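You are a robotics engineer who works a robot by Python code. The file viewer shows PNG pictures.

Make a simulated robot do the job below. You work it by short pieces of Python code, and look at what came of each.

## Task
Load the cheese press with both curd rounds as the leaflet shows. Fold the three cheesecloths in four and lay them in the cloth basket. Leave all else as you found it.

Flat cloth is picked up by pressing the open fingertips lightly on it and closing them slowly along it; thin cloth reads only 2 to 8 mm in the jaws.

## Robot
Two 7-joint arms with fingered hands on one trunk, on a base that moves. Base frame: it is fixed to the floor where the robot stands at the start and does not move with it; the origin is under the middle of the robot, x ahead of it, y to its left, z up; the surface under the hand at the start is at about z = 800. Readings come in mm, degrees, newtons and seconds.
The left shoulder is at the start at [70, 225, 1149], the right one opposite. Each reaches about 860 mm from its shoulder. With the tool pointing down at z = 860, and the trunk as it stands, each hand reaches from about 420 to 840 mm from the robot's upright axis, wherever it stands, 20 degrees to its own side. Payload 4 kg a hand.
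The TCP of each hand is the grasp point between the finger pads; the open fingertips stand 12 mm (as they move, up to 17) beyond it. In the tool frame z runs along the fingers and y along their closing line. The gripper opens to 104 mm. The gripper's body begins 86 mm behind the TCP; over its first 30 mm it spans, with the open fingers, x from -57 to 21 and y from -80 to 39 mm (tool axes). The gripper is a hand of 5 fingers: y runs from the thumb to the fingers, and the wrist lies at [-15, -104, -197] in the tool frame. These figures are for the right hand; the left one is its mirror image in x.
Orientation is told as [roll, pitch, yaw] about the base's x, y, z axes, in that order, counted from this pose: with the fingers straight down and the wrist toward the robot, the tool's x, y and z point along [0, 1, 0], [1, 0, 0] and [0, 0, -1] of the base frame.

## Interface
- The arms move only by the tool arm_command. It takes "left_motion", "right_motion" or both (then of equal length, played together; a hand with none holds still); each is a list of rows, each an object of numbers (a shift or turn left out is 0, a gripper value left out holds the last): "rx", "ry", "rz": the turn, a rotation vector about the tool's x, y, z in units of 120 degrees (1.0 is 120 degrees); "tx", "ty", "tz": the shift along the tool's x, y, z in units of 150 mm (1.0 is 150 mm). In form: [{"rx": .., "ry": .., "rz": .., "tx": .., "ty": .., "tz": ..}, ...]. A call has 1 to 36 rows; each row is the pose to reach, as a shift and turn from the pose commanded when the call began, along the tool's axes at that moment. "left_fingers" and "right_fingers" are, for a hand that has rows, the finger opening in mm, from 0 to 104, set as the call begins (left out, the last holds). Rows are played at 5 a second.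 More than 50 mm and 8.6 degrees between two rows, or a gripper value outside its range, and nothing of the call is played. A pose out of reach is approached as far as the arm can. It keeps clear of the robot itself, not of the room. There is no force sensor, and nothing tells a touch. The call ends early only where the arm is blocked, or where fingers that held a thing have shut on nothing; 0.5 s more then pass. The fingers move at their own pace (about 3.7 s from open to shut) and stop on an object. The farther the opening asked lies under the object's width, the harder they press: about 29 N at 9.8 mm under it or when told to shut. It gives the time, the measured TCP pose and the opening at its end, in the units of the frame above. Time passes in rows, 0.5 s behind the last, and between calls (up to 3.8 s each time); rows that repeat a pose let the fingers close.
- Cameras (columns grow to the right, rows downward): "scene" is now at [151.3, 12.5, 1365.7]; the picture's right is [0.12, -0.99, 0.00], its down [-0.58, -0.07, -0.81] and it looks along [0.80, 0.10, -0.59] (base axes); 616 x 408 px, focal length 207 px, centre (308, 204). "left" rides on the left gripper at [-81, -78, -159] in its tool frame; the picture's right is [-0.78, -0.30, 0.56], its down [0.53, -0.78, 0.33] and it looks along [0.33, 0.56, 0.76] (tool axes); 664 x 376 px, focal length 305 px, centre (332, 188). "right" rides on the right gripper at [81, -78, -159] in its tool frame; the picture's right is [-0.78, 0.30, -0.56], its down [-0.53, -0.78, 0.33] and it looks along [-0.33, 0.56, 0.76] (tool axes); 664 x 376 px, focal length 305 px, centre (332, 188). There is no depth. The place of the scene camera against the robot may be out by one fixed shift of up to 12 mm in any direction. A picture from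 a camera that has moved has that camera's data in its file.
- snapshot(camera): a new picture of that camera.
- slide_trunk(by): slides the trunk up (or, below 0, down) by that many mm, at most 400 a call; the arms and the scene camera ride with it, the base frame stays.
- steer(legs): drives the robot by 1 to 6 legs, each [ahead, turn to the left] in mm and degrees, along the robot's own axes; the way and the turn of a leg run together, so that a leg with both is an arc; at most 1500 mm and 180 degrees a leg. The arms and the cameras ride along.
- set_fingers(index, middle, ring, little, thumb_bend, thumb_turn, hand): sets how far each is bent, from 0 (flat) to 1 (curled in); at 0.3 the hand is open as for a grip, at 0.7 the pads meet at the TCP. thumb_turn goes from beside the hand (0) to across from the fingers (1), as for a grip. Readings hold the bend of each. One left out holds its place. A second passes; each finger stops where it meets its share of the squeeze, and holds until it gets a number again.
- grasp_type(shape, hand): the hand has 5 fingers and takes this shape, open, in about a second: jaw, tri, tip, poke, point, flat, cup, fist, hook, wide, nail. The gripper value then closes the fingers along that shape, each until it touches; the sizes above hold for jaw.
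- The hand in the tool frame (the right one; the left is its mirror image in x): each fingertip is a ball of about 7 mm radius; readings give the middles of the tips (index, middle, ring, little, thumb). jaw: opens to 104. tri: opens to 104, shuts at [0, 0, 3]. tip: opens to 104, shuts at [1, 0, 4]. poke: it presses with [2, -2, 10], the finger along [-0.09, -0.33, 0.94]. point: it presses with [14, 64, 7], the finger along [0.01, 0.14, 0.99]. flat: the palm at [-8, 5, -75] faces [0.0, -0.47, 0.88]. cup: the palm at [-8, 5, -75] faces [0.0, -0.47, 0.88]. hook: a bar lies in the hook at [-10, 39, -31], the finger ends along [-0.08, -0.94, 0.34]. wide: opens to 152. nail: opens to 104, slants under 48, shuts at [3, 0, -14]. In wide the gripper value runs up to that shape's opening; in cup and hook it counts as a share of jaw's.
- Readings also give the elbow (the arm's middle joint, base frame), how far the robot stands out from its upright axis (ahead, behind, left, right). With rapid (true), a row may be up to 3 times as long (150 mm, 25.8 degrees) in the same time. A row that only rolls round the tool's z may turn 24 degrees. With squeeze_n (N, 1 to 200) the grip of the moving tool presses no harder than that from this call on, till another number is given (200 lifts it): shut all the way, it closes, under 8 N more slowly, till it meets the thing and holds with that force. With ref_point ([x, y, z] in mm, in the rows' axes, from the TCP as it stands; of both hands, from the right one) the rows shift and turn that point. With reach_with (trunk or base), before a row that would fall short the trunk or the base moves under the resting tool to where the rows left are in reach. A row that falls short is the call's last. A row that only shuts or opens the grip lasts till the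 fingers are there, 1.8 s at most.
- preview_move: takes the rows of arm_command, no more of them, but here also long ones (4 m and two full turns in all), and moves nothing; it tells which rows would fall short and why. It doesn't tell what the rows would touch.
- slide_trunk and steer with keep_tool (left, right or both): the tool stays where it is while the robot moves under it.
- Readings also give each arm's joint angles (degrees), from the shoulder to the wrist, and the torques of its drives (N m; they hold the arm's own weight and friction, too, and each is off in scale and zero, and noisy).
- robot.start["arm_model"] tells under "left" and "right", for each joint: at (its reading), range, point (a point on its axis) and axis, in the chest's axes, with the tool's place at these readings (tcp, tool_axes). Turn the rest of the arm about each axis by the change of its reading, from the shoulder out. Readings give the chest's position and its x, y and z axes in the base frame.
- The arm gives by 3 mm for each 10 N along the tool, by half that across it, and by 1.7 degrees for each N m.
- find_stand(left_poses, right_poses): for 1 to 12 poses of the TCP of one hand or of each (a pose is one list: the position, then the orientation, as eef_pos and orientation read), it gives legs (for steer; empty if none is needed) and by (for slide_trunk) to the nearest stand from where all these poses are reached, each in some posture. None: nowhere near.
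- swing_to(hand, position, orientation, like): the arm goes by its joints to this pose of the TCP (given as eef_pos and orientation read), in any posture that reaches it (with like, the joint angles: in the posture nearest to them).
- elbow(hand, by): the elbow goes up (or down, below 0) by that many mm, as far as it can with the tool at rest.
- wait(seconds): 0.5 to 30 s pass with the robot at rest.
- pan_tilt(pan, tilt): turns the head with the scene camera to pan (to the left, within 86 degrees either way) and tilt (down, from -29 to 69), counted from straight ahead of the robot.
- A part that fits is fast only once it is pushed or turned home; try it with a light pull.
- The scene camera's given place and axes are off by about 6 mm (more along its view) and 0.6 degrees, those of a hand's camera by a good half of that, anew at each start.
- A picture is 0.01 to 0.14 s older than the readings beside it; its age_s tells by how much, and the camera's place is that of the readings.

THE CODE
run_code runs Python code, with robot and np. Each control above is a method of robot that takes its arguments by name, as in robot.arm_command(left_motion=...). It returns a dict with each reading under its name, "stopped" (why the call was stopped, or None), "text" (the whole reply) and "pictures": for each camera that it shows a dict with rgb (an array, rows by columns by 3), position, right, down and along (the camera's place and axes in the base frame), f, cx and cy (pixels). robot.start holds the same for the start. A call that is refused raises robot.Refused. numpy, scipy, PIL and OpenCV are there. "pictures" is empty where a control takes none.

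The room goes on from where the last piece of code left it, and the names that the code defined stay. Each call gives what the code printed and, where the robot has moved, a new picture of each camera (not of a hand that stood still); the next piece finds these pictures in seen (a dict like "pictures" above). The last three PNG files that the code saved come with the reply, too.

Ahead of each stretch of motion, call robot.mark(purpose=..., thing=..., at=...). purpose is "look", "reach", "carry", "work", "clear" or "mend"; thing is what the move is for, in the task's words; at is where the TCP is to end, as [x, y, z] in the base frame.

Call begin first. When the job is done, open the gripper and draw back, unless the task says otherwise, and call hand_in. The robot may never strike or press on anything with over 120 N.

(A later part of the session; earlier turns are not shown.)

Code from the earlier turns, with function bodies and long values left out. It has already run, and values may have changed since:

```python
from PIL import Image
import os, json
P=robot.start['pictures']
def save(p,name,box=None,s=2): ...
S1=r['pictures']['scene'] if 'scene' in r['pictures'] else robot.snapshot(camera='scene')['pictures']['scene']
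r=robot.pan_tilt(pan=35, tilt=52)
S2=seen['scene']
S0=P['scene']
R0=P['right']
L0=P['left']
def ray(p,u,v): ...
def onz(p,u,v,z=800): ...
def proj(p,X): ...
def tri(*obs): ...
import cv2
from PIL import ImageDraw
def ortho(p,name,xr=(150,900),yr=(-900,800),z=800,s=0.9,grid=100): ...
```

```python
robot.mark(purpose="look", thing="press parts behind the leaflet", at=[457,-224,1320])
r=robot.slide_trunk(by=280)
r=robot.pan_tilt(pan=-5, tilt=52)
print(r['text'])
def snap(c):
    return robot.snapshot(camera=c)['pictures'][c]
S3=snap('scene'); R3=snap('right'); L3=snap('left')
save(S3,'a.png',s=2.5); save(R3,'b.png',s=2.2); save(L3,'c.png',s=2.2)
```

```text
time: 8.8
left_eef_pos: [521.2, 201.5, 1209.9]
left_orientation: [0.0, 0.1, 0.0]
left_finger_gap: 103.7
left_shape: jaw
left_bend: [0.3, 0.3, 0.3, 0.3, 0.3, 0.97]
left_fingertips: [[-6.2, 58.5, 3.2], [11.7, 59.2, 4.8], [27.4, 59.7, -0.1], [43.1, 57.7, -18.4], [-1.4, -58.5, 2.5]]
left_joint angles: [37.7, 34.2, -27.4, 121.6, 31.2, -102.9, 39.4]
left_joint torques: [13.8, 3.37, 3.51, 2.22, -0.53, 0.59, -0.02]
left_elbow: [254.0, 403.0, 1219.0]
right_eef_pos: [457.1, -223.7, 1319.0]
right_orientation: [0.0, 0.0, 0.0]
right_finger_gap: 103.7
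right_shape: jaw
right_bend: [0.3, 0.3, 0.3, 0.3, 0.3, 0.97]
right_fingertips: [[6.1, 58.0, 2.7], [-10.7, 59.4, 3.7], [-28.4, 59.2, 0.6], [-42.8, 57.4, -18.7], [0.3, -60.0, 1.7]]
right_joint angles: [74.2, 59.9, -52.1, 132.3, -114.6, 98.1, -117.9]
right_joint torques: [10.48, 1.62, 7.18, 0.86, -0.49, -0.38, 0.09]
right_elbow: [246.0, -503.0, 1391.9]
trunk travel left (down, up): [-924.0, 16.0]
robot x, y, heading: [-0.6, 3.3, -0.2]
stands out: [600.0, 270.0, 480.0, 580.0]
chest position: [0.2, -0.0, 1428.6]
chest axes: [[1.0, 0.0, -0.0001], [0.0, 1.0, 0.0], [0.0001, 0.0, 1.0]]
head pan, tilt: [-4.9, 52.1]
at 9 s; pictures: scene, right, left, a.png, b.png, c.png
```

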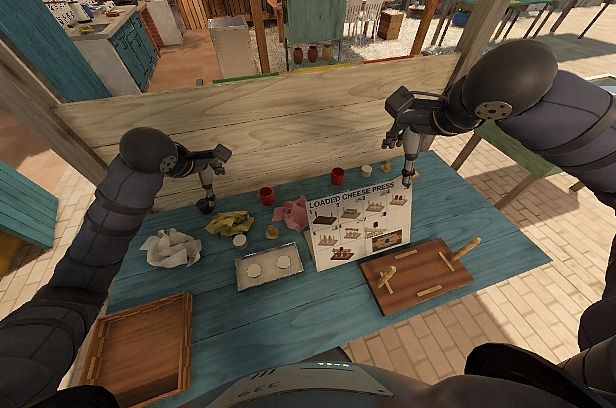

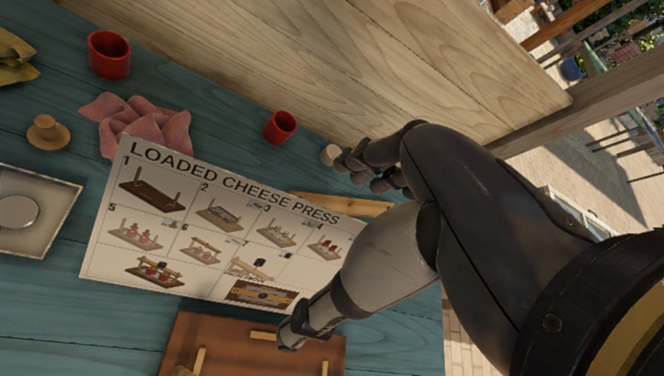

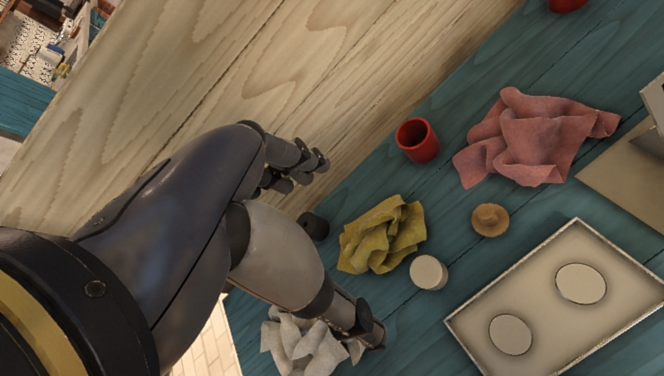

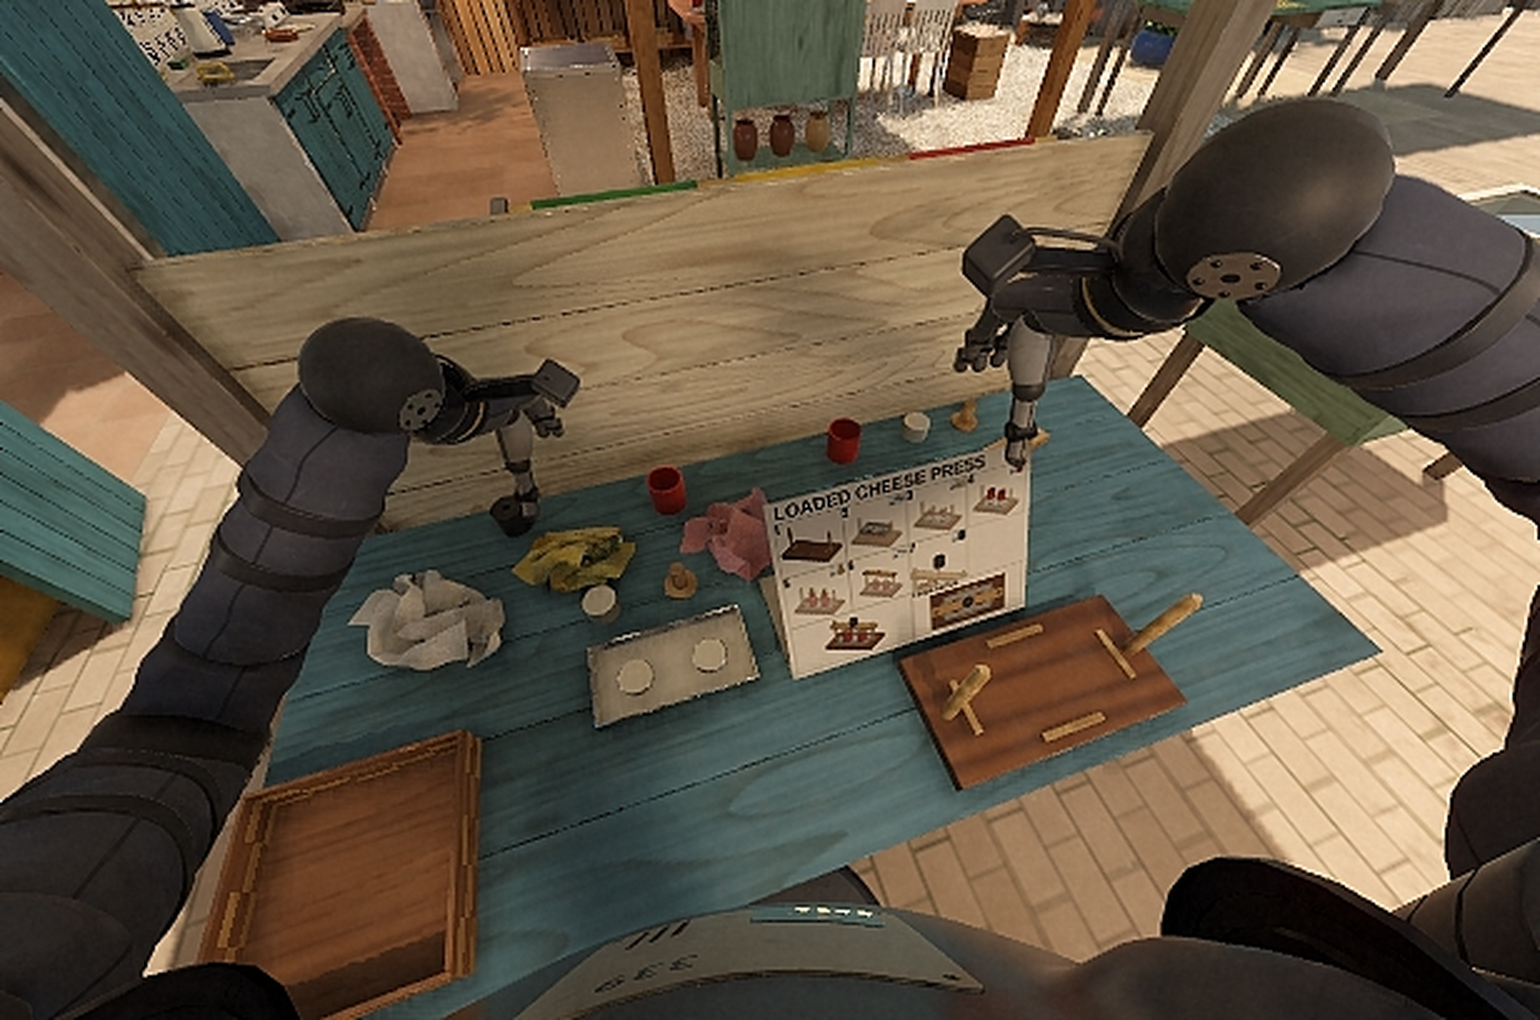

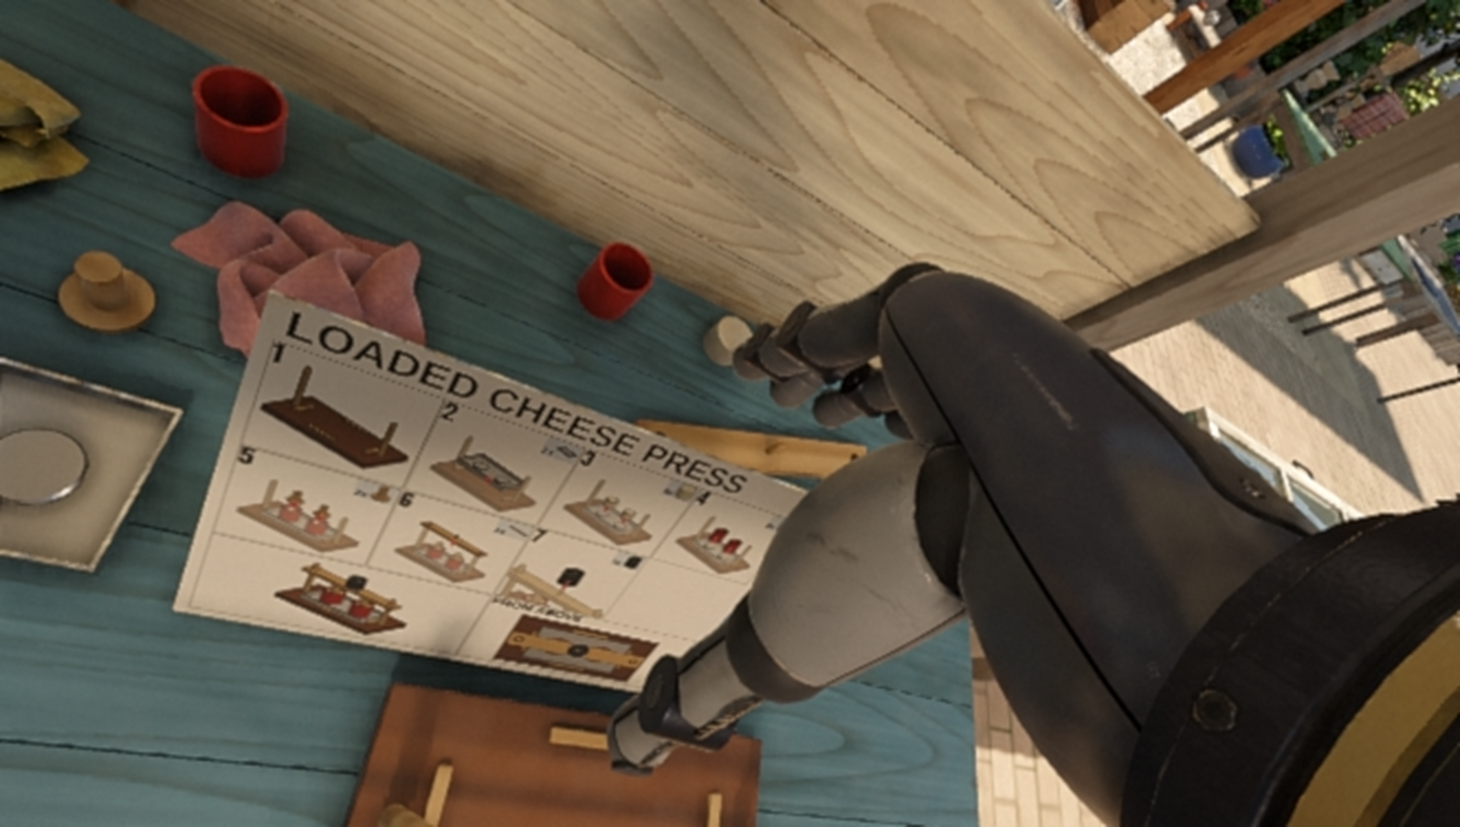

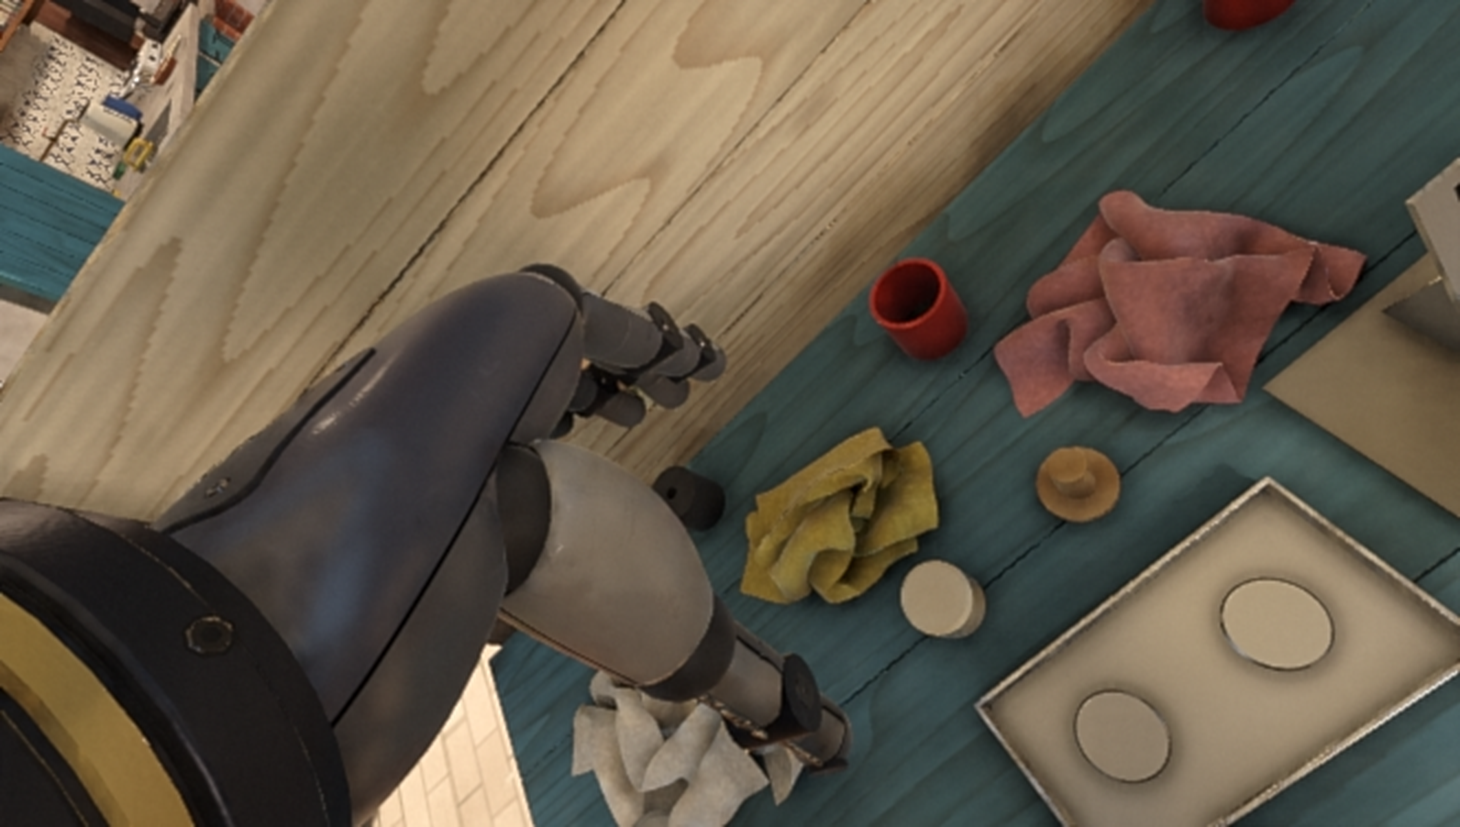

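```python
ortho(S3,'a.png',xr=(-50,1100),yr=(-1000,800),s=0.85)
save(R3,'b.png',box=(190,170,380,330),s=7)
# table-height check by triangulation
print('tray corner TL',tri((L3,979/2.2,706/2.2),(L0,373,312),(S0,600/2.5,688/2.5)))
print('tray corner TR',tri((L3,1268/2.2,479/2.2),(L0,601,119),(S0,806/2.5,673/2.5),(R3,183/2.2,411/2.2),(R0,66,98)))
print('leaflet TL',tri((R3,271/2.2,292/2.2),(S0,869/2.5,506/2.5),(S1,422/2.5,402/2.5),(S3,764/2.5,501/2.5),(S2,1181/2.5,401/2.5)))
print('leaflet BL',tri((R3,174/2.2,609/2.2),(S0,879/2.5,795/2.5),(S1,612/2.5,648/2.5),(S3,794/2.5,678/2.5),(S2,1033/2.5,691/2.5),(R0,56,246)))
print('leaflet BR',tri((S0,1257/2.5,757/2.5),(S1,833/2.5,444/2.5),(S3,1026/2.5,608/2.5)))
print('post L top',tri((S0,1260/2.5,818/2.5),(S1,820/2.5,479/2.5),(S3,984/2.5,669/2.5)))
print('post R top',tri((S1,976/2.5,328/2.5),(S3,1197/2.5,598/2.5)))
print('base corner BL',tri((S0,1057/2.5,799/2.5),(S1,734/2.5,551/2.5),(S3,900/2.5,657/2.5),(R3,394/2.2,685/2.2),(R0,221,306)))
print('base corner BR',tri((S0,1398/2.5,761/2.5),(S1,897/2.5,401/2.5),(S3,1102/2.5,595/2.5),(R3,760/2.2,738/2.2),(R0,446,343)))
```

```text
tray corner TL (array([496.8, 253.8, 824.5]), [array([ 1.1, -1.9]), array([-10.8,   5.4]), array([2.4, 1.3])])
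tray corner TR (array([547.1,  17.5, 831.8]), [array([0.8, 0.4]), array([-2.5, -0.7]), array([-0. , -0.1]), array([0.1, 0.5]), array([-0.1, -0.2])])
leaflet TL (array([ 567.3,  -34.6, 1073.6]), [array([ 4.1, -0.8]), array([ 0.9, -0. ]), array([-1.9,  0.2]), array([-0.5,  1.9]), array([ 1.1, -1. ])])
leaflet BL (array([419.8, -67.6, 816. ]), [array([1. , 1.4]), array([ 0.2, -0.2]), array([-0.8,  0.3]), array([-0.5,  0.7]), array([ 0.4, -0.8]), array([2.4, 0.1])])
leaflet BR (array([ 510.3, -478.7,  816.4]), [array([0.5, 0.1]), array([0.4, 0.1]), array([-0.5, -0.3])])
post L top (array([ 346.5, -288.5, 1001.2]), [array([-0.6, -0.8]), array([0.1, 0.1]), array([0.2, 0.3])])
post R top (array([ 415.9, -600.5, 1005.8]), [array([0.2, 0. ]), array([-0.2, -0.1])])
base corner BL (array([ 427. , -232.9,  844.4]), [array([-1. , -1.8]), array([-1.8,  0.7]), array([-0.5,  1. ]), array([1.1, 2. ]), array([5.3, 2. ])])
base corner BR (array([ 518.2, -611.5,  824.6]), [array([-2.,  0.]), array([-1.6,  0.6]), array([-1.1, -0. ]), array([3.6, 2.7]), array([1.4, 1.9])])
at 9 s; pictures: a.png, b.png
```

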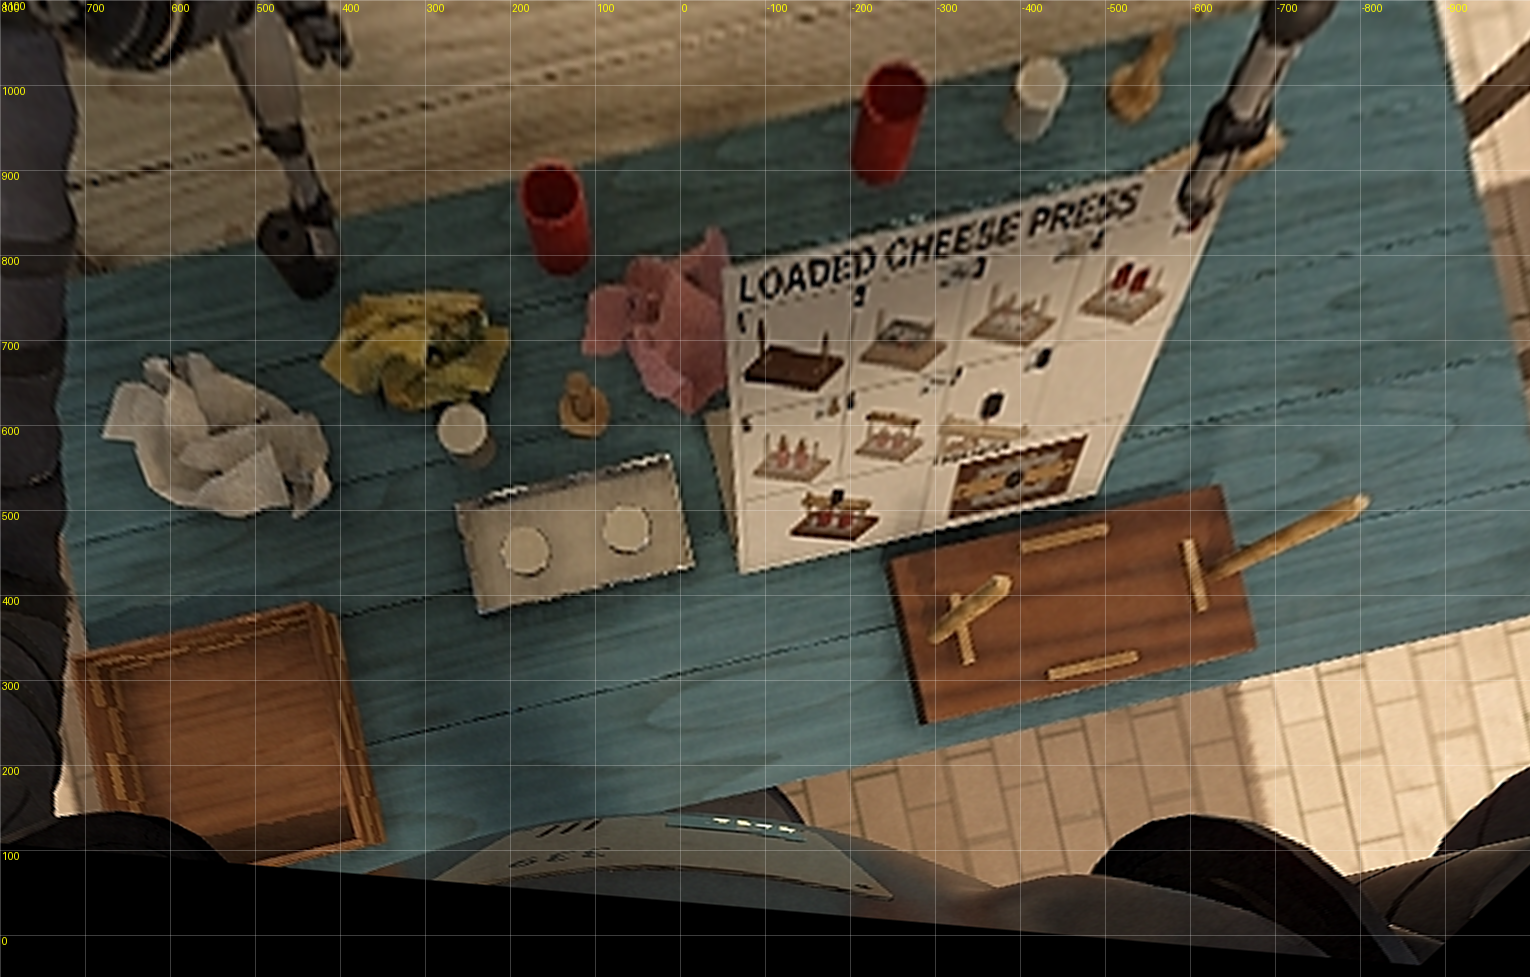

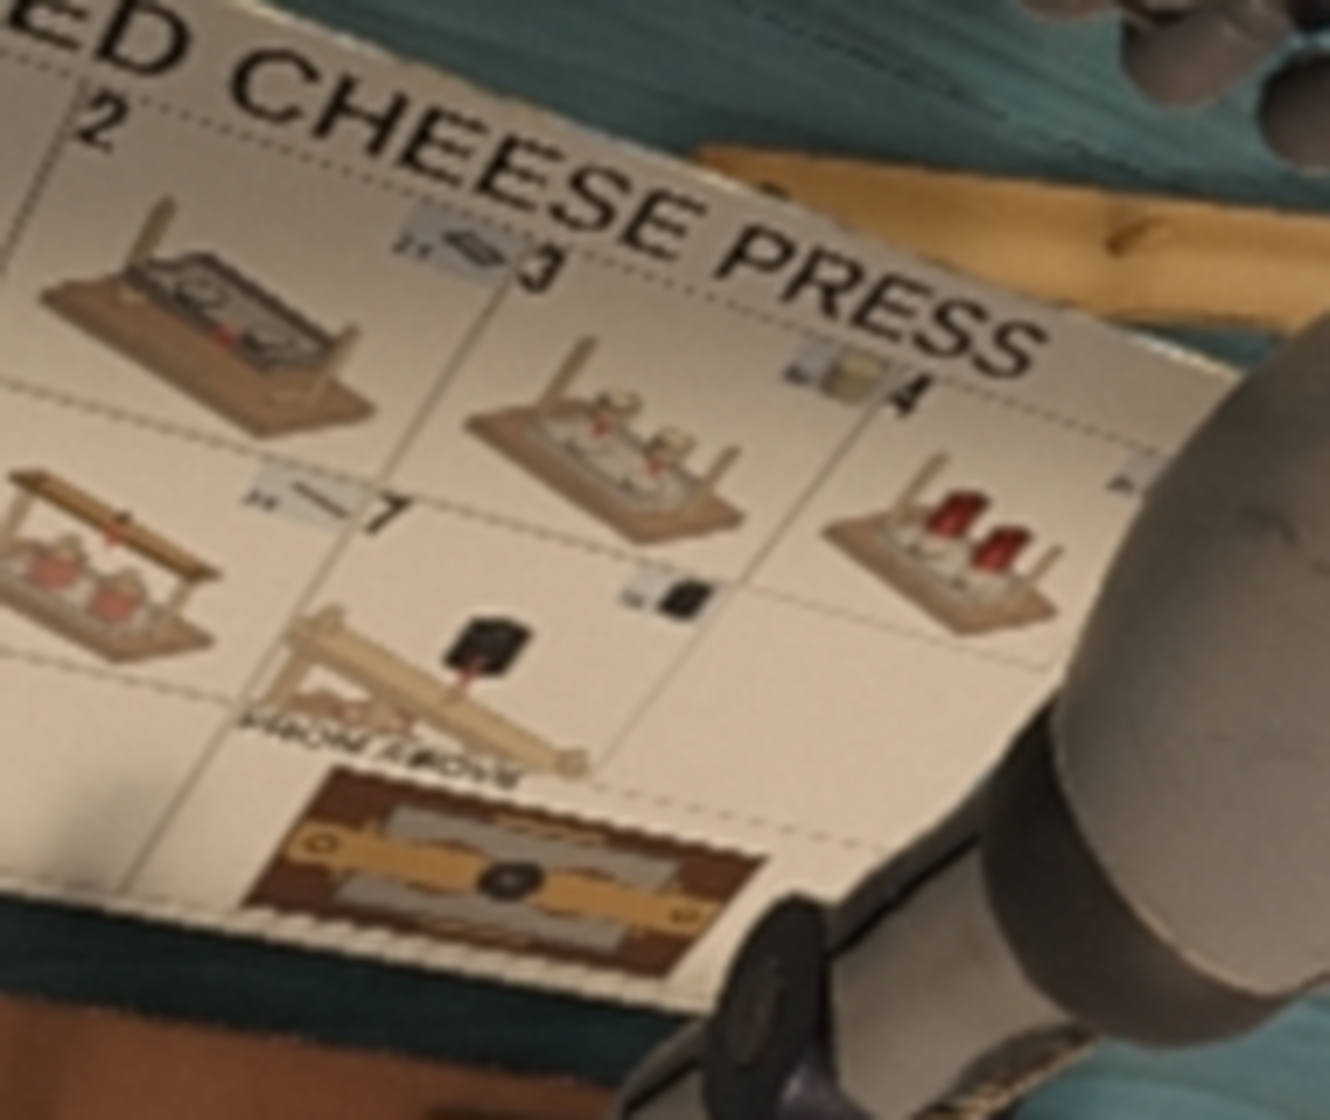

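```python
import time, pickle
print(cv2.__version__, os.cpu_count())
from scipy.spatial.transform import Rotation as Rot, Slerp
from scipy.optimize import least_squares
R00=np.array([[0,1,0],[1,0,0],[0,0,-1.]]).T
def ori2R(o): return Rot.from_euler('xyz',o,degrees=True).as_matrix()@R00
def R2ori(R): return Rot.from_matrix(R@R00.T).as_euler('xyz',degrees=True)
def rv(v): return Rot.from_rotvec(np.asarray(v,float)).as_matrix()
def Rz(d): return rv([0,0,np.radians(d)])
AM=robot.start['arm_model']
def fk(h,q):
    m=AM[h]; R=np.eye(3); t=np.zeros(3); pts=[]; axs=[]
    for i in range(7):
        p=R@np.array(m['point'][i])+t; ax=np.array(m['axis'][i]); ax=R@(ax/np.linalg.norm(ax))
        pts.append(p); axs.append(ax)
        Ri=rv(ax*np.radians(q[i]-m['at'][i])); R=Ri@R; t=Ri@(t-p)+p
    return R@np.array(m['tcp'])+t, R@np.array(m['tool_axes']).T, np.array(pts), np.array(axs)
for h in ('left','right'):
    p,R,pts,axs=fk(h,AM[h]['at'])
    print(h,np.linalg.norm(pts[3]-pts[1]),np.linalg.norm(pts[5]-pts[3]),R.T@(pts[5]-p),R.T@(pts[6]-p))
    p,R,pts,axs=fk(h,[0,0,0,0,0,0,0]); print(p,R,pts,axs,sep='\n')
PICS={'S0':S0,'S1':S1,'S2':S2,'S3':S3,'R0':R0,'R3':R3,'L0':L0,'L3':L3}
for k,v in PICS.items(): v['cam']={'S':'scene','R':'right','L':'left'}[k[0]]; v['stand']=0
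print(robot.snapshot(camera='scene').keys())
print(robot.find_stand(right_poses=[[915,-230,860,0,0,12]]))
print(robot.find_stand(right_poses=[[990,-530,850,0,0,12]]))
print(robot.find_stand(left_poses=[[780,435,850,0,0,12]]))
```

```text
4.12.0 2
left 330.6392293724385 310.6805111364406 [  15.  -104.4 -197.3] [  15.   -71.3 -153.3]
[  34.5  210.  -860.4]
[[ 0.   0.8 -0.6]
 [ 1.  -0.   0. ]
 [ 0.  -0.6 -0.8]]
[[  69.8  155.     0.1]
 [  69.8  225.     0.1]
 [  69.8  225.1  -99. ]
 [  89.9  225.  -329.9]
 [  69.8  225.  -429.2]
 [  69.9  225.  -640. ]
 [  69.8  225.  -695. ]]
[[ 0. -1.  0.]
 [ 1.  0.  0.]
 [-0. -0.  1.]
 [-0. -1. -0.]
 [-0. -0.  1.]
 [-0. -1. -0.]
 [-0.  0.  1.]]
right 330.59166656163615 310.6259808837632 [ -15.  -104.4 -197.2] [ -15.   -71.3 -153.3]
[  34.8 -209.9 -860.2]
[[ 0.   0.8 -0.6]
 [ 1.  -0.   0. ]
 [-0.  -0.6 -0.8]]
[[  69.8 -155.     0.1]
 [  69.8 -225.     0.1]
 [  69.8 -224.9  -98.9]
 [  89.9 -224.9 -329.9]
 [  70.  -224.9 -429. ]
 [  70.1 -224.9 -639.9]
 [  70.1 -224.9 -694.8]]
[[ 0. -1.  0.]
 [-1.  0. -0.]
 [ 0.  0. -1.]
 [-0. -1. -0.]
 [ 0. -0. -1.]
 [-0. -1.  0.]
 [ 0. -0. -1.]]
dict_keys(['stopped', 'text', 'taken', 'pictures'])
{'stopped': None, 'text': 'legs: [[150.0, 0.0], [0.0, 30.0]]\nby: -300.0', 'legs': [[150.0, 0.0], [0.0, 30.0]], 'by': -300.0, 'pictures': {}}
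{'stopped': None, 'text': 'legs: [[0.0, -63.4], [503.1, 0.0], [0.0, 93.4]]\nby: -300.0', 'legs': [[0.0, -63.4], [503.1, 0.0], [0.0, 93.4]], 'by': -300.0, 'pictures': {}}
{'stopped': None, 'text': 'legs: [[0.0, 26.6], [167.7, 0.0], [0.0, -26.6]]\nby: -200.0', 'legs': [[0.0, 26.6], [167.7, 0.0], [0.0, -26.6]], 'by': -200.0, 'pictures': {}}
at 9 s; pictures: scene
```

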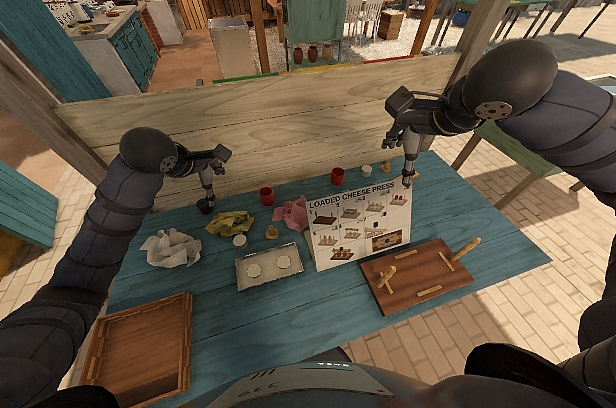

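```python
def gray(p):
    if 'g' not in p:
        g=cv2.cvtColor(np.asarray(p['rgb']).astype('uint8'),cv2.COLOR_RGB2GRAY)
        p['g']=g
    return p['g']
def camR(p): 
    M=np.array([p['right'],p['down'],p['along']]).T
    U,_,Vt=np.linalg.svd(M); return U@Vt
CAL={'scene':np.zeros(6),'left':np.zeros(6),'right':np.zeros(6)}
SSH=np.zeros(3)
def cal(p,CAL_=None,ssh=None):
    c=(CAL_ or CAL)[p['cam']]; R=camR(p); q=dict(p)
    R2=R@rv(c[3:]*np.pi/180); pos=np.array(p['position'])+R@c[:3]
    if p['cam']=='scene': pos=pos+Rz(p.get('heading',0))@(SSH if ssh is None else ssh)
    q.update(position=pos,right=R2[:,0],down=R2[:,1],along=R2[:,2]); return q
def planeimg(p,O,e1,e2,W,H,s):
    I,J=np.meshgrid(np.arange(W),np.arange(H))
    Q=O+I[...,None]*e1/s+J[...,None]*e2/s-np.array(p['position'])
    zz=Q@np.array(p['along'])
    U=p['cx']+p['f']*(Q@np.array(p['right']))/zz; V=p['cy']+p['f']*(Q@np.array(p['down']))/zz
    U[zz<=0]=-10
    g=gray(p)
    ok=(U>2)&(V>2)&(U<g.shape[1]-2)&(V<g.shape[0]-2)
    return cv2.remap(g,(U-0.5).astype('float32'),(V-0.5).astype('float32'),cv2.INTER_CUBIC),ok
def planematch(pa,pb,O,e1,e2,W,H,s,win=14,rad=9,thr=0.85,nmax=150):
    A,oa=planeimg(pa,O,e1,e2,W,H,s);B,ob=planeimg(pb,O,e1,e2,W,H,s)
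    A=cv2.GaussianBlur(A.astype('float32'),(0,0),1.2);B=cv2.GaussianBlur(B.astype('float32'),(0,0),1.2)
    m=cv2.erode((oa&ob).astype('uint8'),np.ones((2*(win+rad)+3,)*2,'uint8'),borderValue=0)
    if m.sum()==0: return []
    c=cv2.goodFeaturesToTrack(np.log(A.clip(0)+20).astype('float32'),nmax,0.01,14,mask=m,blockSize=13)
    out=[]
    if c is None: return out
    for x,y in c[:,0].astype(int):
        T=A[y-win:y+win+1,x-win:x+win+1];Sx=B[y-win-rad:y+win+rad+1,x-win-rad:x+win+rad+1]
        C=cv2.matchTemplate(Sx,T,cv2.TM_CCOEFF_NORMED)
        j,i=np.unravel_index(C.argmax(),C.shape)
        if C[j,i]<thr or min(i,j)==0 or max(i,j)==2*rad: continue
        g=np.array([C[j,i+1]-C[j,i-1],C[j+1,i]-C[j-1,i]])/2
        hxy=(C[j+1,i+1]+C[j-1,i-1]-C[j+1,i-1]-C[j-1,i+1])/4
        Hs=np.array([[C[j,i+1]-2*C[j,i]+C[j,i-1],hxy],[hxy,C[j+1,i]-2*C[j,i]+C[j-1,i]]])
        ev=np.linalg.eigvalsh(-Hs)
        if ev[0]<0.006: continue
        d=-np.linalg.solve(Hs,g)
        if abs(d).max()>1: continue
        Xa=O+x*e1/s+y*e2/s; Xb=O+(x+i-rad+d[0])*e1/s+(y+j-rad+d[1])*e2/s
        out.append((proj(pa,Xa),proj(pb,Xb),Xa))
    return out
TH=12.5
ea=Rz(TH)@[1,0,0]; eb=Rz(TH)@[0,1,0]; ez=np.array([0,0,1.])
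def T2W(a,b,z): return a*ea+b*eb+z*ez
def W2T(X): X=np.asarray(X,float); return np.array([X@ea,X@eb,X[2]])
import itertools
ZT=808
lv=T2W(395,0,812)-T2W(546,0,1074); lv/=np.linalg.norm(lv)
PLANES={'table':(T2W(930,620,ZT),-eb,-ea,1100,520,0.65),
 'wall':(T2W(915,560,1330),-eb,-ez,800,270,0.5),
 'leaf':(T2W(546,-130,1074)-20*lv,-eb,lv,470,350,1.0),
 'base':(T2W(400,-290,828),-eb,-ea,460,260,1.0)}
M=[]
t0=time.time()
for ka,kb in itertools.combinations(PICS,2):
    n=[]
    for pn,pl in PLANES.items():
        o=planematch(PICS[ka],PICS[kb],*pl)
        M+= [(ka,kb,u,v,X,pn) for u,v,X in o]; n.append(len(o))
    print(ka,kb,n)
print(time.time()-t0)
```

```text
S0 S1 [24, 29, 84, 9]
S0 S2 [33, 32, 88, 9]
S0 S3 [18, 17, 79, 10]
S0 R0 [3, 12, 60, 1]
S0 R3 [2, 6, 76, 0]
S0 L0 [19, 5, 0, 0]
S0 L3 [10, 2, 0, 0]
S1 S2 [27, 10, 82, 5]
S1 S3 [22, 0, 84, 19]
S1 R0 [4, 0, 54, 1]
S1 R3 [5, 0, 67, 0]
S1 L0 [22, 0, 0, 0]
S1 L3 [11, 2, 0, 0]
S2 S3 [20, 17, 77, 5]
S2 R0 [2, 4, 63, 1]
S2 R3 [7, 3, 82, 0]
S2 L0 [17, 3, 0, 0]
S2 L3 [10, 4, 0, 0]
S3 R0 [10, 0, 43, 3]
S3 R3 [9, 3, 73, 1]
S3 L0 [17, 0, 0, 0]
S3 L3 [24, 3, 0, 0]
R0 R3 [7, 0, 61, 3]
R0 L0 [0, 0, 0, 0]
R0 L3 [0, 0, 0, 0]
R3 L0 [6, 0, 0, 0]
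R3 L3 [10, 0, 0, 0]
L0 L3 [19, 0, 0, 0]
5.841529846191406
at 9 s; pictures: none, as the robot has not moved
```

```python
def dirs(p,uv):
    d=np.array(p['along'])+np.outer((uv[:,0]-p['cx'])/p['f'],p['right'])+np.outer((uv[:,1]-p['cy'])/p['f'],p['down'])
    return d/np.linalg.norm(d,axis=1)[:,None]
def projN(p,X):
    q=X-np.array(p['position']); zz=q@np.array(p['along'])
    return np.stack([p['cx']+p['f']*(q@np.array(p['right']))/zz, p['cy']+p['f']*(q@np.array(p['down']))/zz],1)
def groups(M):
    G={}
    for m in M: G.setdefault((m[0],m[1],m[5]),[]).append(m)
    return {k:(np.array([m[2] for m in v]),np.array([m[3] for m in v])) for k,v in G.items()}
def unpack(x):
    return {'scene':x[0:6],'left':x[6:12],'right':x[12:18]},x[18:21]
def resid(x,G,detail=False):
    C,ssh=unpack(x); Q={k:cal(p,C,ssh) for k,p in PICS.items()}
    pl={'table':(ez,x[21]),'base':(ez,x[22]),'wall':(Rz(x[23])@[1,0,0],x[24]),
        'leaf':(Rz(x[25])@[np.cos(np.radians(x[26])),0,-np.sin(np.radians(x[26]))],None)}
    pl['leaf']=(pl['leaf'][0],pl['leaf'][0]@T2W(x[27],-370,940))
    out=[];D={}
    for (ka,kb,pn),(ua,ub) in G.items():
        a,b=Q[ka],Q[kb]; n,d0=pl[pn]
        da=dirs(a,ua); X=a['position']+da*((d0-n@a['position'])/(da@n))[:,None]
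        db=dirs(b,ub); Xb=b['position']+db*((d0-n@b['position'])/(db@n))[:,None]
        Xm=(X+Xb)/2
        r=np.hstack([projN(a,Xm)-ua,projN(b,Xm)-ub]); D[(ka,kb,pn)]=r
        out.append(r.ravel()/0.2*min(1,np.sqrt(15/len(ua))))
    if detail: return D
    pr=np.r_[x[0:3]/[4,4,6],x[3:6]/0.4,x[6:9]/[2.2,2.2,3.3],x[9:12]/0.22,x[12:15]/[2.2,2.2,3.3],x[15:18]/0.22,x[18:21]/6]
    r=np.concatenate(out)
    r=np.sign(r)*np.sqrt(np.log1p(r**2))  # cauchy
    return np.r_[r,pr]
G=groups(M)
x0=np.r_[np.zeros(21),808,828,12.5,915,12.5,30,470]
sol=least_squares(resid,x0,args=(G,),x_scale=np.r_[[1,1,1,.1,.1,.1]*3,1,1,1,1,1,.1,1,.1,.1,1])
xs=sol.x
np.set_printoptions(precision=2)
print(xs[:6],xs[6:12],xs[12:18],xs[18:21],xs[21:],sep='\n')
cov=np.linalg.inv(sol.jac.T@sol.jac); print(np.sqrt(np.diag(cov)))
D=resid(xs,G,True)
for k,r in D.items():
    if len(r)>8: print(k,len(r),np.round(np.median(np.linalg.norm(r,axis=1)),2),end='; ')
```

```text
[ 3.89  1.07 -1.24 -0.05 -0.34  0.04]
[-3.16  1.12  0.03 -0.18  0.49 -0.33]
[ 2.11  2.1   2.6  -0.3   0.04  0.24]
[ 2.15  0.7  -7.2 ]
[813.58 829.79  12.81 957.27  12.79  29.86 474.73]
[0.17 0.2  0.18 0.01 0.01 0.01 1.58 1.55 2.01 0.03 0.02 0.03 1.59 1.55
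 2.01 0.02 0.01 0.02 1.72 1.56 1.9  1.91 1.97 0.06 1.77 0.07 0.05 2.28]
('S0', 'S1', 'table') 24 1.03; ('S0', 'S1', 'wall') 29 0.2; ('S0', 'S1', 'leaf') 84 0.06; ('S0', 'S1', 'base') 9 0.48; ('S0', 'S2', 'table') 33 0.43; ('S0', 'S2', 'wall') 32 0.12; ('S0', 'S2', 'leaf') 88 0.06; ('S0', 'S2', 'base') 9 0.46; ('S0', 'S3', 'table') 18 0.68; ('S0', 'S3', 'wall') 17 0.08; ('S0', 'S3', 'leaf') 79 0.1; ('S0', 'S3', 'base') 10 0.47; ('S0', 'R0', 'wall') 12 0.26; ('S0', 'R0', 'leaf') 60 0.14; ('S0', 'R3', 'leaf') 76 0.13; ('S0', 'L0', 'table') 19 0.85; ('S0', 'L3', 'table') 10 1.46; ('S1', 'S2', 'table') 27 0.84; ('S1', 'S2', 'wall') 10 0.71; ('S1', 'S2', 'leaf') 82 0.04; ('S1', 'S3', 'table') 22 1.01; ('S1', 'S3', 'leaf') 84 0.09; ('S1', 'S3', 'base') 19 0.37; ('S1', 'R0', 'leaf') 54 0.13; ('S1', 'R3', 'leaf') 67 0.1; ('S1', 'L0', 'table') 22 1.5; ('S1', 'L3', 'table') 11 1.44; ('S2', 'S3', 'table') 20 0.64; ('S2', 'S3', 'wall') 17 0.27; ('S2', 'S3', 'leaf') 77 0.11; ('S2', 'R0', 'leaf') 63 0.14; ('S2', 'R3', 'leaf') 82 0.12; ('S2', 'L0', 'table') 17 1.1; ('S2', 'L3', 'table') 10 2.17; ('S3', 'R0', 'table') 10 2.31; ('S3', 'R0', 'leaf') 43 0.21; ('S3', 'R3', 'table') 9 1.0; ('S3', 'R3', 'leaf') 73 0.13; ('S3', 'L0', 'table') 17 2.23; ('S3', 'L3', 'table') 24 1.24; ('R0', 'R3', 'leaf') 61 0.11; ('R3', 'L3', 'table') 10 0.75; ('L0', 'L3', 'table') 19 1.66;
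at 9 s; pictures: none, as the robot has not moved
```

```python
def tri2(a,b,ua,ub):
    da=dirs(a,ua);db=dirs(b,ub);w=np.array(a['position'])-np.array(b['position'])
    c=(da*db).sum(1);d=da@w;e=db@w
    s=(c*e-d)/(1-c*c);t=(e-c*d)/(1-c*c)
    return (a['position']+da*s[:,None]+b['position']+db*t[:,None])/2
def resid(x,G,detail=False):
    C,ssh=unpack(x); Q={k:cal(p,C,ssh) for k,p in PICS.items()}
    pl={'table':(ez,x[21]),'base':(ez,x[22]),'wall':(Rz(x[23])@[1,0,0],x[24]),
        'leaf':(Rz(x[25])@[np.cos(np.radians(x[26])),0,-np.sin(np.radians(x[26]))],None)}
    pl['leaf']=(pl['leaf'][0],pl['leaf'][0]@T2W(x[27],-370,940))
    out=[];D={}
    for (ka,kb,pn),(ua,ub) in G.items():
        a,b=Q[ka],Q[kb]
        if pn in pl:
            n,d0=pl[pn]
            da=dirs(a,ua); X=a['position']+da*((d0-n@a['position'])/(da@n))[:,None]
            db=dirs(b,ub); Xb=b['position']+db*((d0-n@b['position'])/(db@n))[:,None]
            Xm=(X+Xb)/2
        else: Xm=tri2(a,b,ua,ub)
        r=np.hstack([projN(a,Xm)-ua,projN(b,Xm)-ub]); D[(ka,kb,pn)]=(r,Xm)
        out.append(r.ravel()/0.2*min(1,np.sqrt(15/len(ua))))
    if detail: return D
    pr=np.r_[x[0:3]/[4,4,6],x[3:6]/0.4,x[6:9]/[2.2,2.2,3.3],x[9:12]/0.22,x[12:15]/[2.2,2.2,3.3],x[15:18]/0.22,x[18:21]/6,(x[21]-808)/50,(x[22]-828)/50]
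    r=np.concatenate(out)
    r=np.sign(r)*np.sqrt(np.log1p(r**2))
    return np.r_[r,pr]
M2=[m[:5]+(('free',) if m[5] in('table','base') else (m[5],)) for m in M]
G=groups(M2)
xsc=np.r_[[1,1,1,.1,.1,.1]*3,1,1,1,1,1,.1,1,.1,.1,1]
x0=np.r_[np.zeros(21),808,828,12.8,957,12.8,30,474]
sol=least_squares(resid,x0,args=(G,),x_scale=xsc); xs=sol.x
print(xs[:6],xs[6:12],xs[12:18],xs[18:21],xs[21:],sep='\n')
D=resid(xs,G,True)
pts=np.vstack([X[np.linalg.norm(r,axis=1)<0.4] for k,(r,X) in D.items() if k[2]=='free'])
h,e=np.histogram(pts[:,2],bins=np.arange(785,860,2.5));print(list(zip(e,h)))
for k,(r,X) in D.items():
    if len(r)>8: print(k,len(r),np.round(np.median(np.linalg.norm(r,axis=1)),2),end='; ')
CAL,SSH=unpack(xs)
im=ortho(cal(S3),None,xr=(-50,1100),yr=(-1000,800),s=0.85,z=808); d=ImageDraw.Draw(im)
for X in pts:
    u,v=(800-X[1])*.85,(1100-X[0])*.85; d.text((u,v),'%d'%(X[2]-800),fill=(255,255,255))
im.save('a.png')
```

```text
[ 3.73  0.8  -1.31 -0.08 -0.34  0.04]
[-3.07  1.06  0.95 -0.18  0.43 -0.32]
[ 2.22  2.16  1.9  -0.33  0.05  0.27]
[ 1.81  0.48 -6.74]
[808.   828.    12.78 957.22  12.73  29.9  473.7 ]
[(np.float64(785.0), np.int64(2)), (np.float64(787.5), np.int64(0)), (np.float64(790.0), np.int64(0)), (np.float64(792.5), np.int64(2)), (np.float64(795.0), np.int64(5)), (np.float64(797.5), np.int64(10)), (np.float64(800.0), np.int64(14)), (np.float64(802.5), np.int64(18)), (np.float64(805.0), np.int64(9)), (np.float64(807.5), np.int64(10)), (np.float64(810.0), np.int64(23)), (np.float64(812.5), np.int64(18)), (np.float64(815.0), np.int64(15)), (np.float64(817.5), np.int64(15)), (np.float64(820.0), np.int64(11)), (np.float64(822.5), np.int64(18)), (np.float64(825.0), np.int64(12)), (np.float64(827.5), np.int64(15)), (np.float64(830.0), np.int64(8)), (np.float64(832.5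), np.int64(12)), (np.float64(835.0), np.int64(14)), (np.float64(837.5), np.int64(27)), (np.float64(840.0), np.int64(7)), (np.float64(842.5), np.int64(6)), (np.float64(845.0), np.int64(5)), (np.float64(847.5), np.int64(4)), (np.float64(850.0), np.int64(2)), (np.float64(852.5), np.int64(2)), (np.float64(855.0), np.int64(1))]
('S0', 'S1', 'free') 33 0.13; ('S0', 'S1', 'wall') 29 0.19; ('S0', 'S1', 'leaf') 84 0.05; ('S0', 'S2', 'free') 42 0.12; ('S0', 'S2', 'wall') 32 0.12; ('S0', 'S2', 'leaf') 88 0.06; ('S0', 'S3', 'free') 28 0.16; ('S0', 'S3', 'wall') 17 0.09; ('S0', 'S3', 'leaf') 79 0.1; ('S0', 'R0', 'wall') 12 0.16; ('S0', 'R0', 'leaf') 60 0.13; ('S0', 'R3', 'leaf') 76 0.13; ('S0', 'L0', 'free') 19 0.23; ('S0', 'L3', 'free') 10 0.25; ('S1', 'S2', 'free') 32 0.12; ('S1', 'S2', 'wall') 10 0.74; ('S1', 'S2', 'leaf') 82 0.04; ('S1', 'S3', 'free') 41 0.08; ('S1', 'S3', 'leaf') 84 0.09; ('S1', 'R0', 'leaf') 54 0.12; ('S1', 'R3', 'leaf') 67 0.11; ('S1', 'L0', 'free') 22 0.34; ('S1', 'L3', 'free') 11 0.24; ('S2', 'S3', 'free') 25 0.25; ('S2', 'S3', 'wall') 17 0.27; ('S2', 'S3', 'leaf') 77 0.11; ('S2', 'R0', 'leaf') 63 0.13; ('S2', 'R3', 'leaf') 82 0.12; ('S2', 'L0', 'free') 17 0.48; ('S2', 'L3', 'free') 10 0.24; ('S3', 'R0', 'free') 13 0.25; ('S3', 'R0', 'leaf') 43 0.24; ('S3', 'R3', 'free') 10 0.3; ('S3', 'R3', 'leaf') 73 0.13; ('S3', 'L0', 'free') 17 0.42; ('S3', 'L3', 'free') 24 0.36; ('R0', 'R3', 'free') 10 0.13; ('R0', 'R3', 'leaf') 61 0.11; ('R3', 'L3', 'free') 10 0.17; ('L0', 'L3', 'free') 19 0.43;
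at 9 s; pictures: a.png
```

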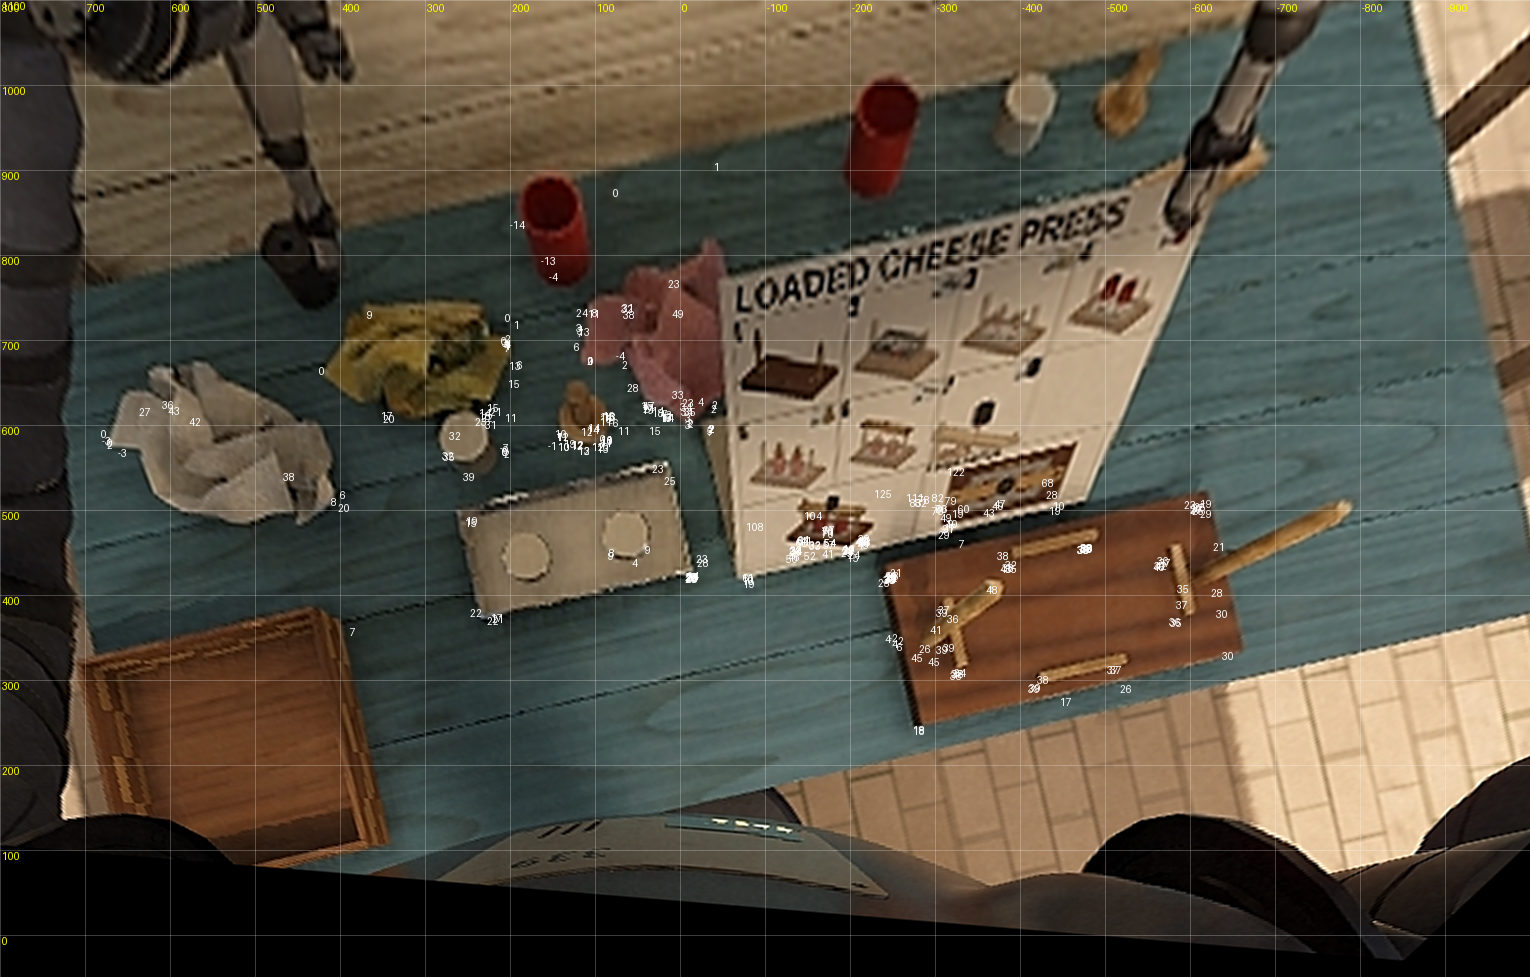

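```python
TH=12.75
ea=Rz(TH)@[1,0,0]; eb=Rz(TH)@[0,1,0]
def crop(p,X=None,uv=None,half=40,out=500,curves=(),gamma=1.0,ticks=True,pts=()):
    if uv is None: uv=proj(p,X)
    u0,v0=int(round(uv[0]-half)),int(round(uv[1]-half))
    im=Image.fromarray(np.asarray(p['rgb']).astype('uint8')).crop((u0,v0,u0+2*half,v0+2*half)).resize((out,out),Image.BICUBIC)
    if gamma!=1: im=Image.fromarray((255*(np.asarray(im)/255.)**gamma).astype('uint8'))
    s=out/(2*half); d=ImageDraw.Draw(im,'RGBA')
    if ticks:
        st=10 if half<=60 else 20 if half<=120 else 50
        for u in range((u0//st+1)*st,u0+2*half,st):
            d.line([((u-u0)*s,0),((u-u0)*s,6)],fill=(255,255,0)); d.text(((u-u0)*s-8,8),str(u),fill=(255,255,0))
        for v in range((v0//st+1)*st,v0+2*half,st):
            d.line([(0,(v-v0)*s),(6,(v-v0)*s)],fill=(255,255,0)); d.text((8,(v-v0)*s-5),str(v),fill=(255,255,0))
    cols=[(0,255,0,200),(255,0,255,200),(0,255,255,200),(255,255,0,200)]
    for i,c in enumerate(curves):
        q=(projN(p,np.asarray(c,float))-[u0,v0])*s
        d.line([tuple(t) for t in q],fill=cols[i%4],width=1)
    for X_ in pts:
        q=(proj(p,X_)-[u0,v0])*s; d.ellipse([q[0]-2,q[1]-2,q[0]+2,q[1]+2],fill=(0,255,0))
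    return im
def sheet(ims,name,nc=3):
    w,h=ims[0].size; nr=(len(ims)+nc-1)//nc
    S=Image.new('RGB',(w*min(nc,len(ims)),h*nr))
    for i,im in enumerate(ims): S.paste(im,((i%nc)*w,(i//nc)*h))
    S.save(name)
def circ(c,r,n=48,ax=None):
    t=np.linspace(0,2*np.pi,n+1)
    if ax is None: e1,e2=np.array([1,0,0.]),np.array([0,1,0.])
    else:
        e1=np.cross(ax,[0.3,0.9,0.1]);e1/=np.linalg.norm(e1);e2=np.cross(ax,e1)
    return np.asarray(c,float)+r*(np.outer(np.cos(t),e1)+np.outer(np.sin(t),e2))
def C(k): return cal(PICS[k])
sheet([crop(C('L0'),[575,243,820],half=45),crop(C('L0'),[618,113,820],half=45),crop(C('L0'),[805,135,840],half=50),
       crop(C('L3'),[575,243,820],half=30),crop(C('R3'),[618,113,820],half=30),crop(C('L3'),[805,135,840],half=35)],'a.png')
sheet([crop(C('L0'),uv=(601,119),half=25),crop(C('L0'),uv=(373,312),half=25),crop(C('L3'),uv=(979/2.2,706/2.2),half=25),
       crop(C('L3'),uv=(1268/2.2,479/2.2),half=25),crop(C('R0'),uv=(45,120),half=45),crop(C('R3'),uv=(45,220),half=45)],'b.png')
```

```text
at 9 s; pictures: a.png, b.png
```

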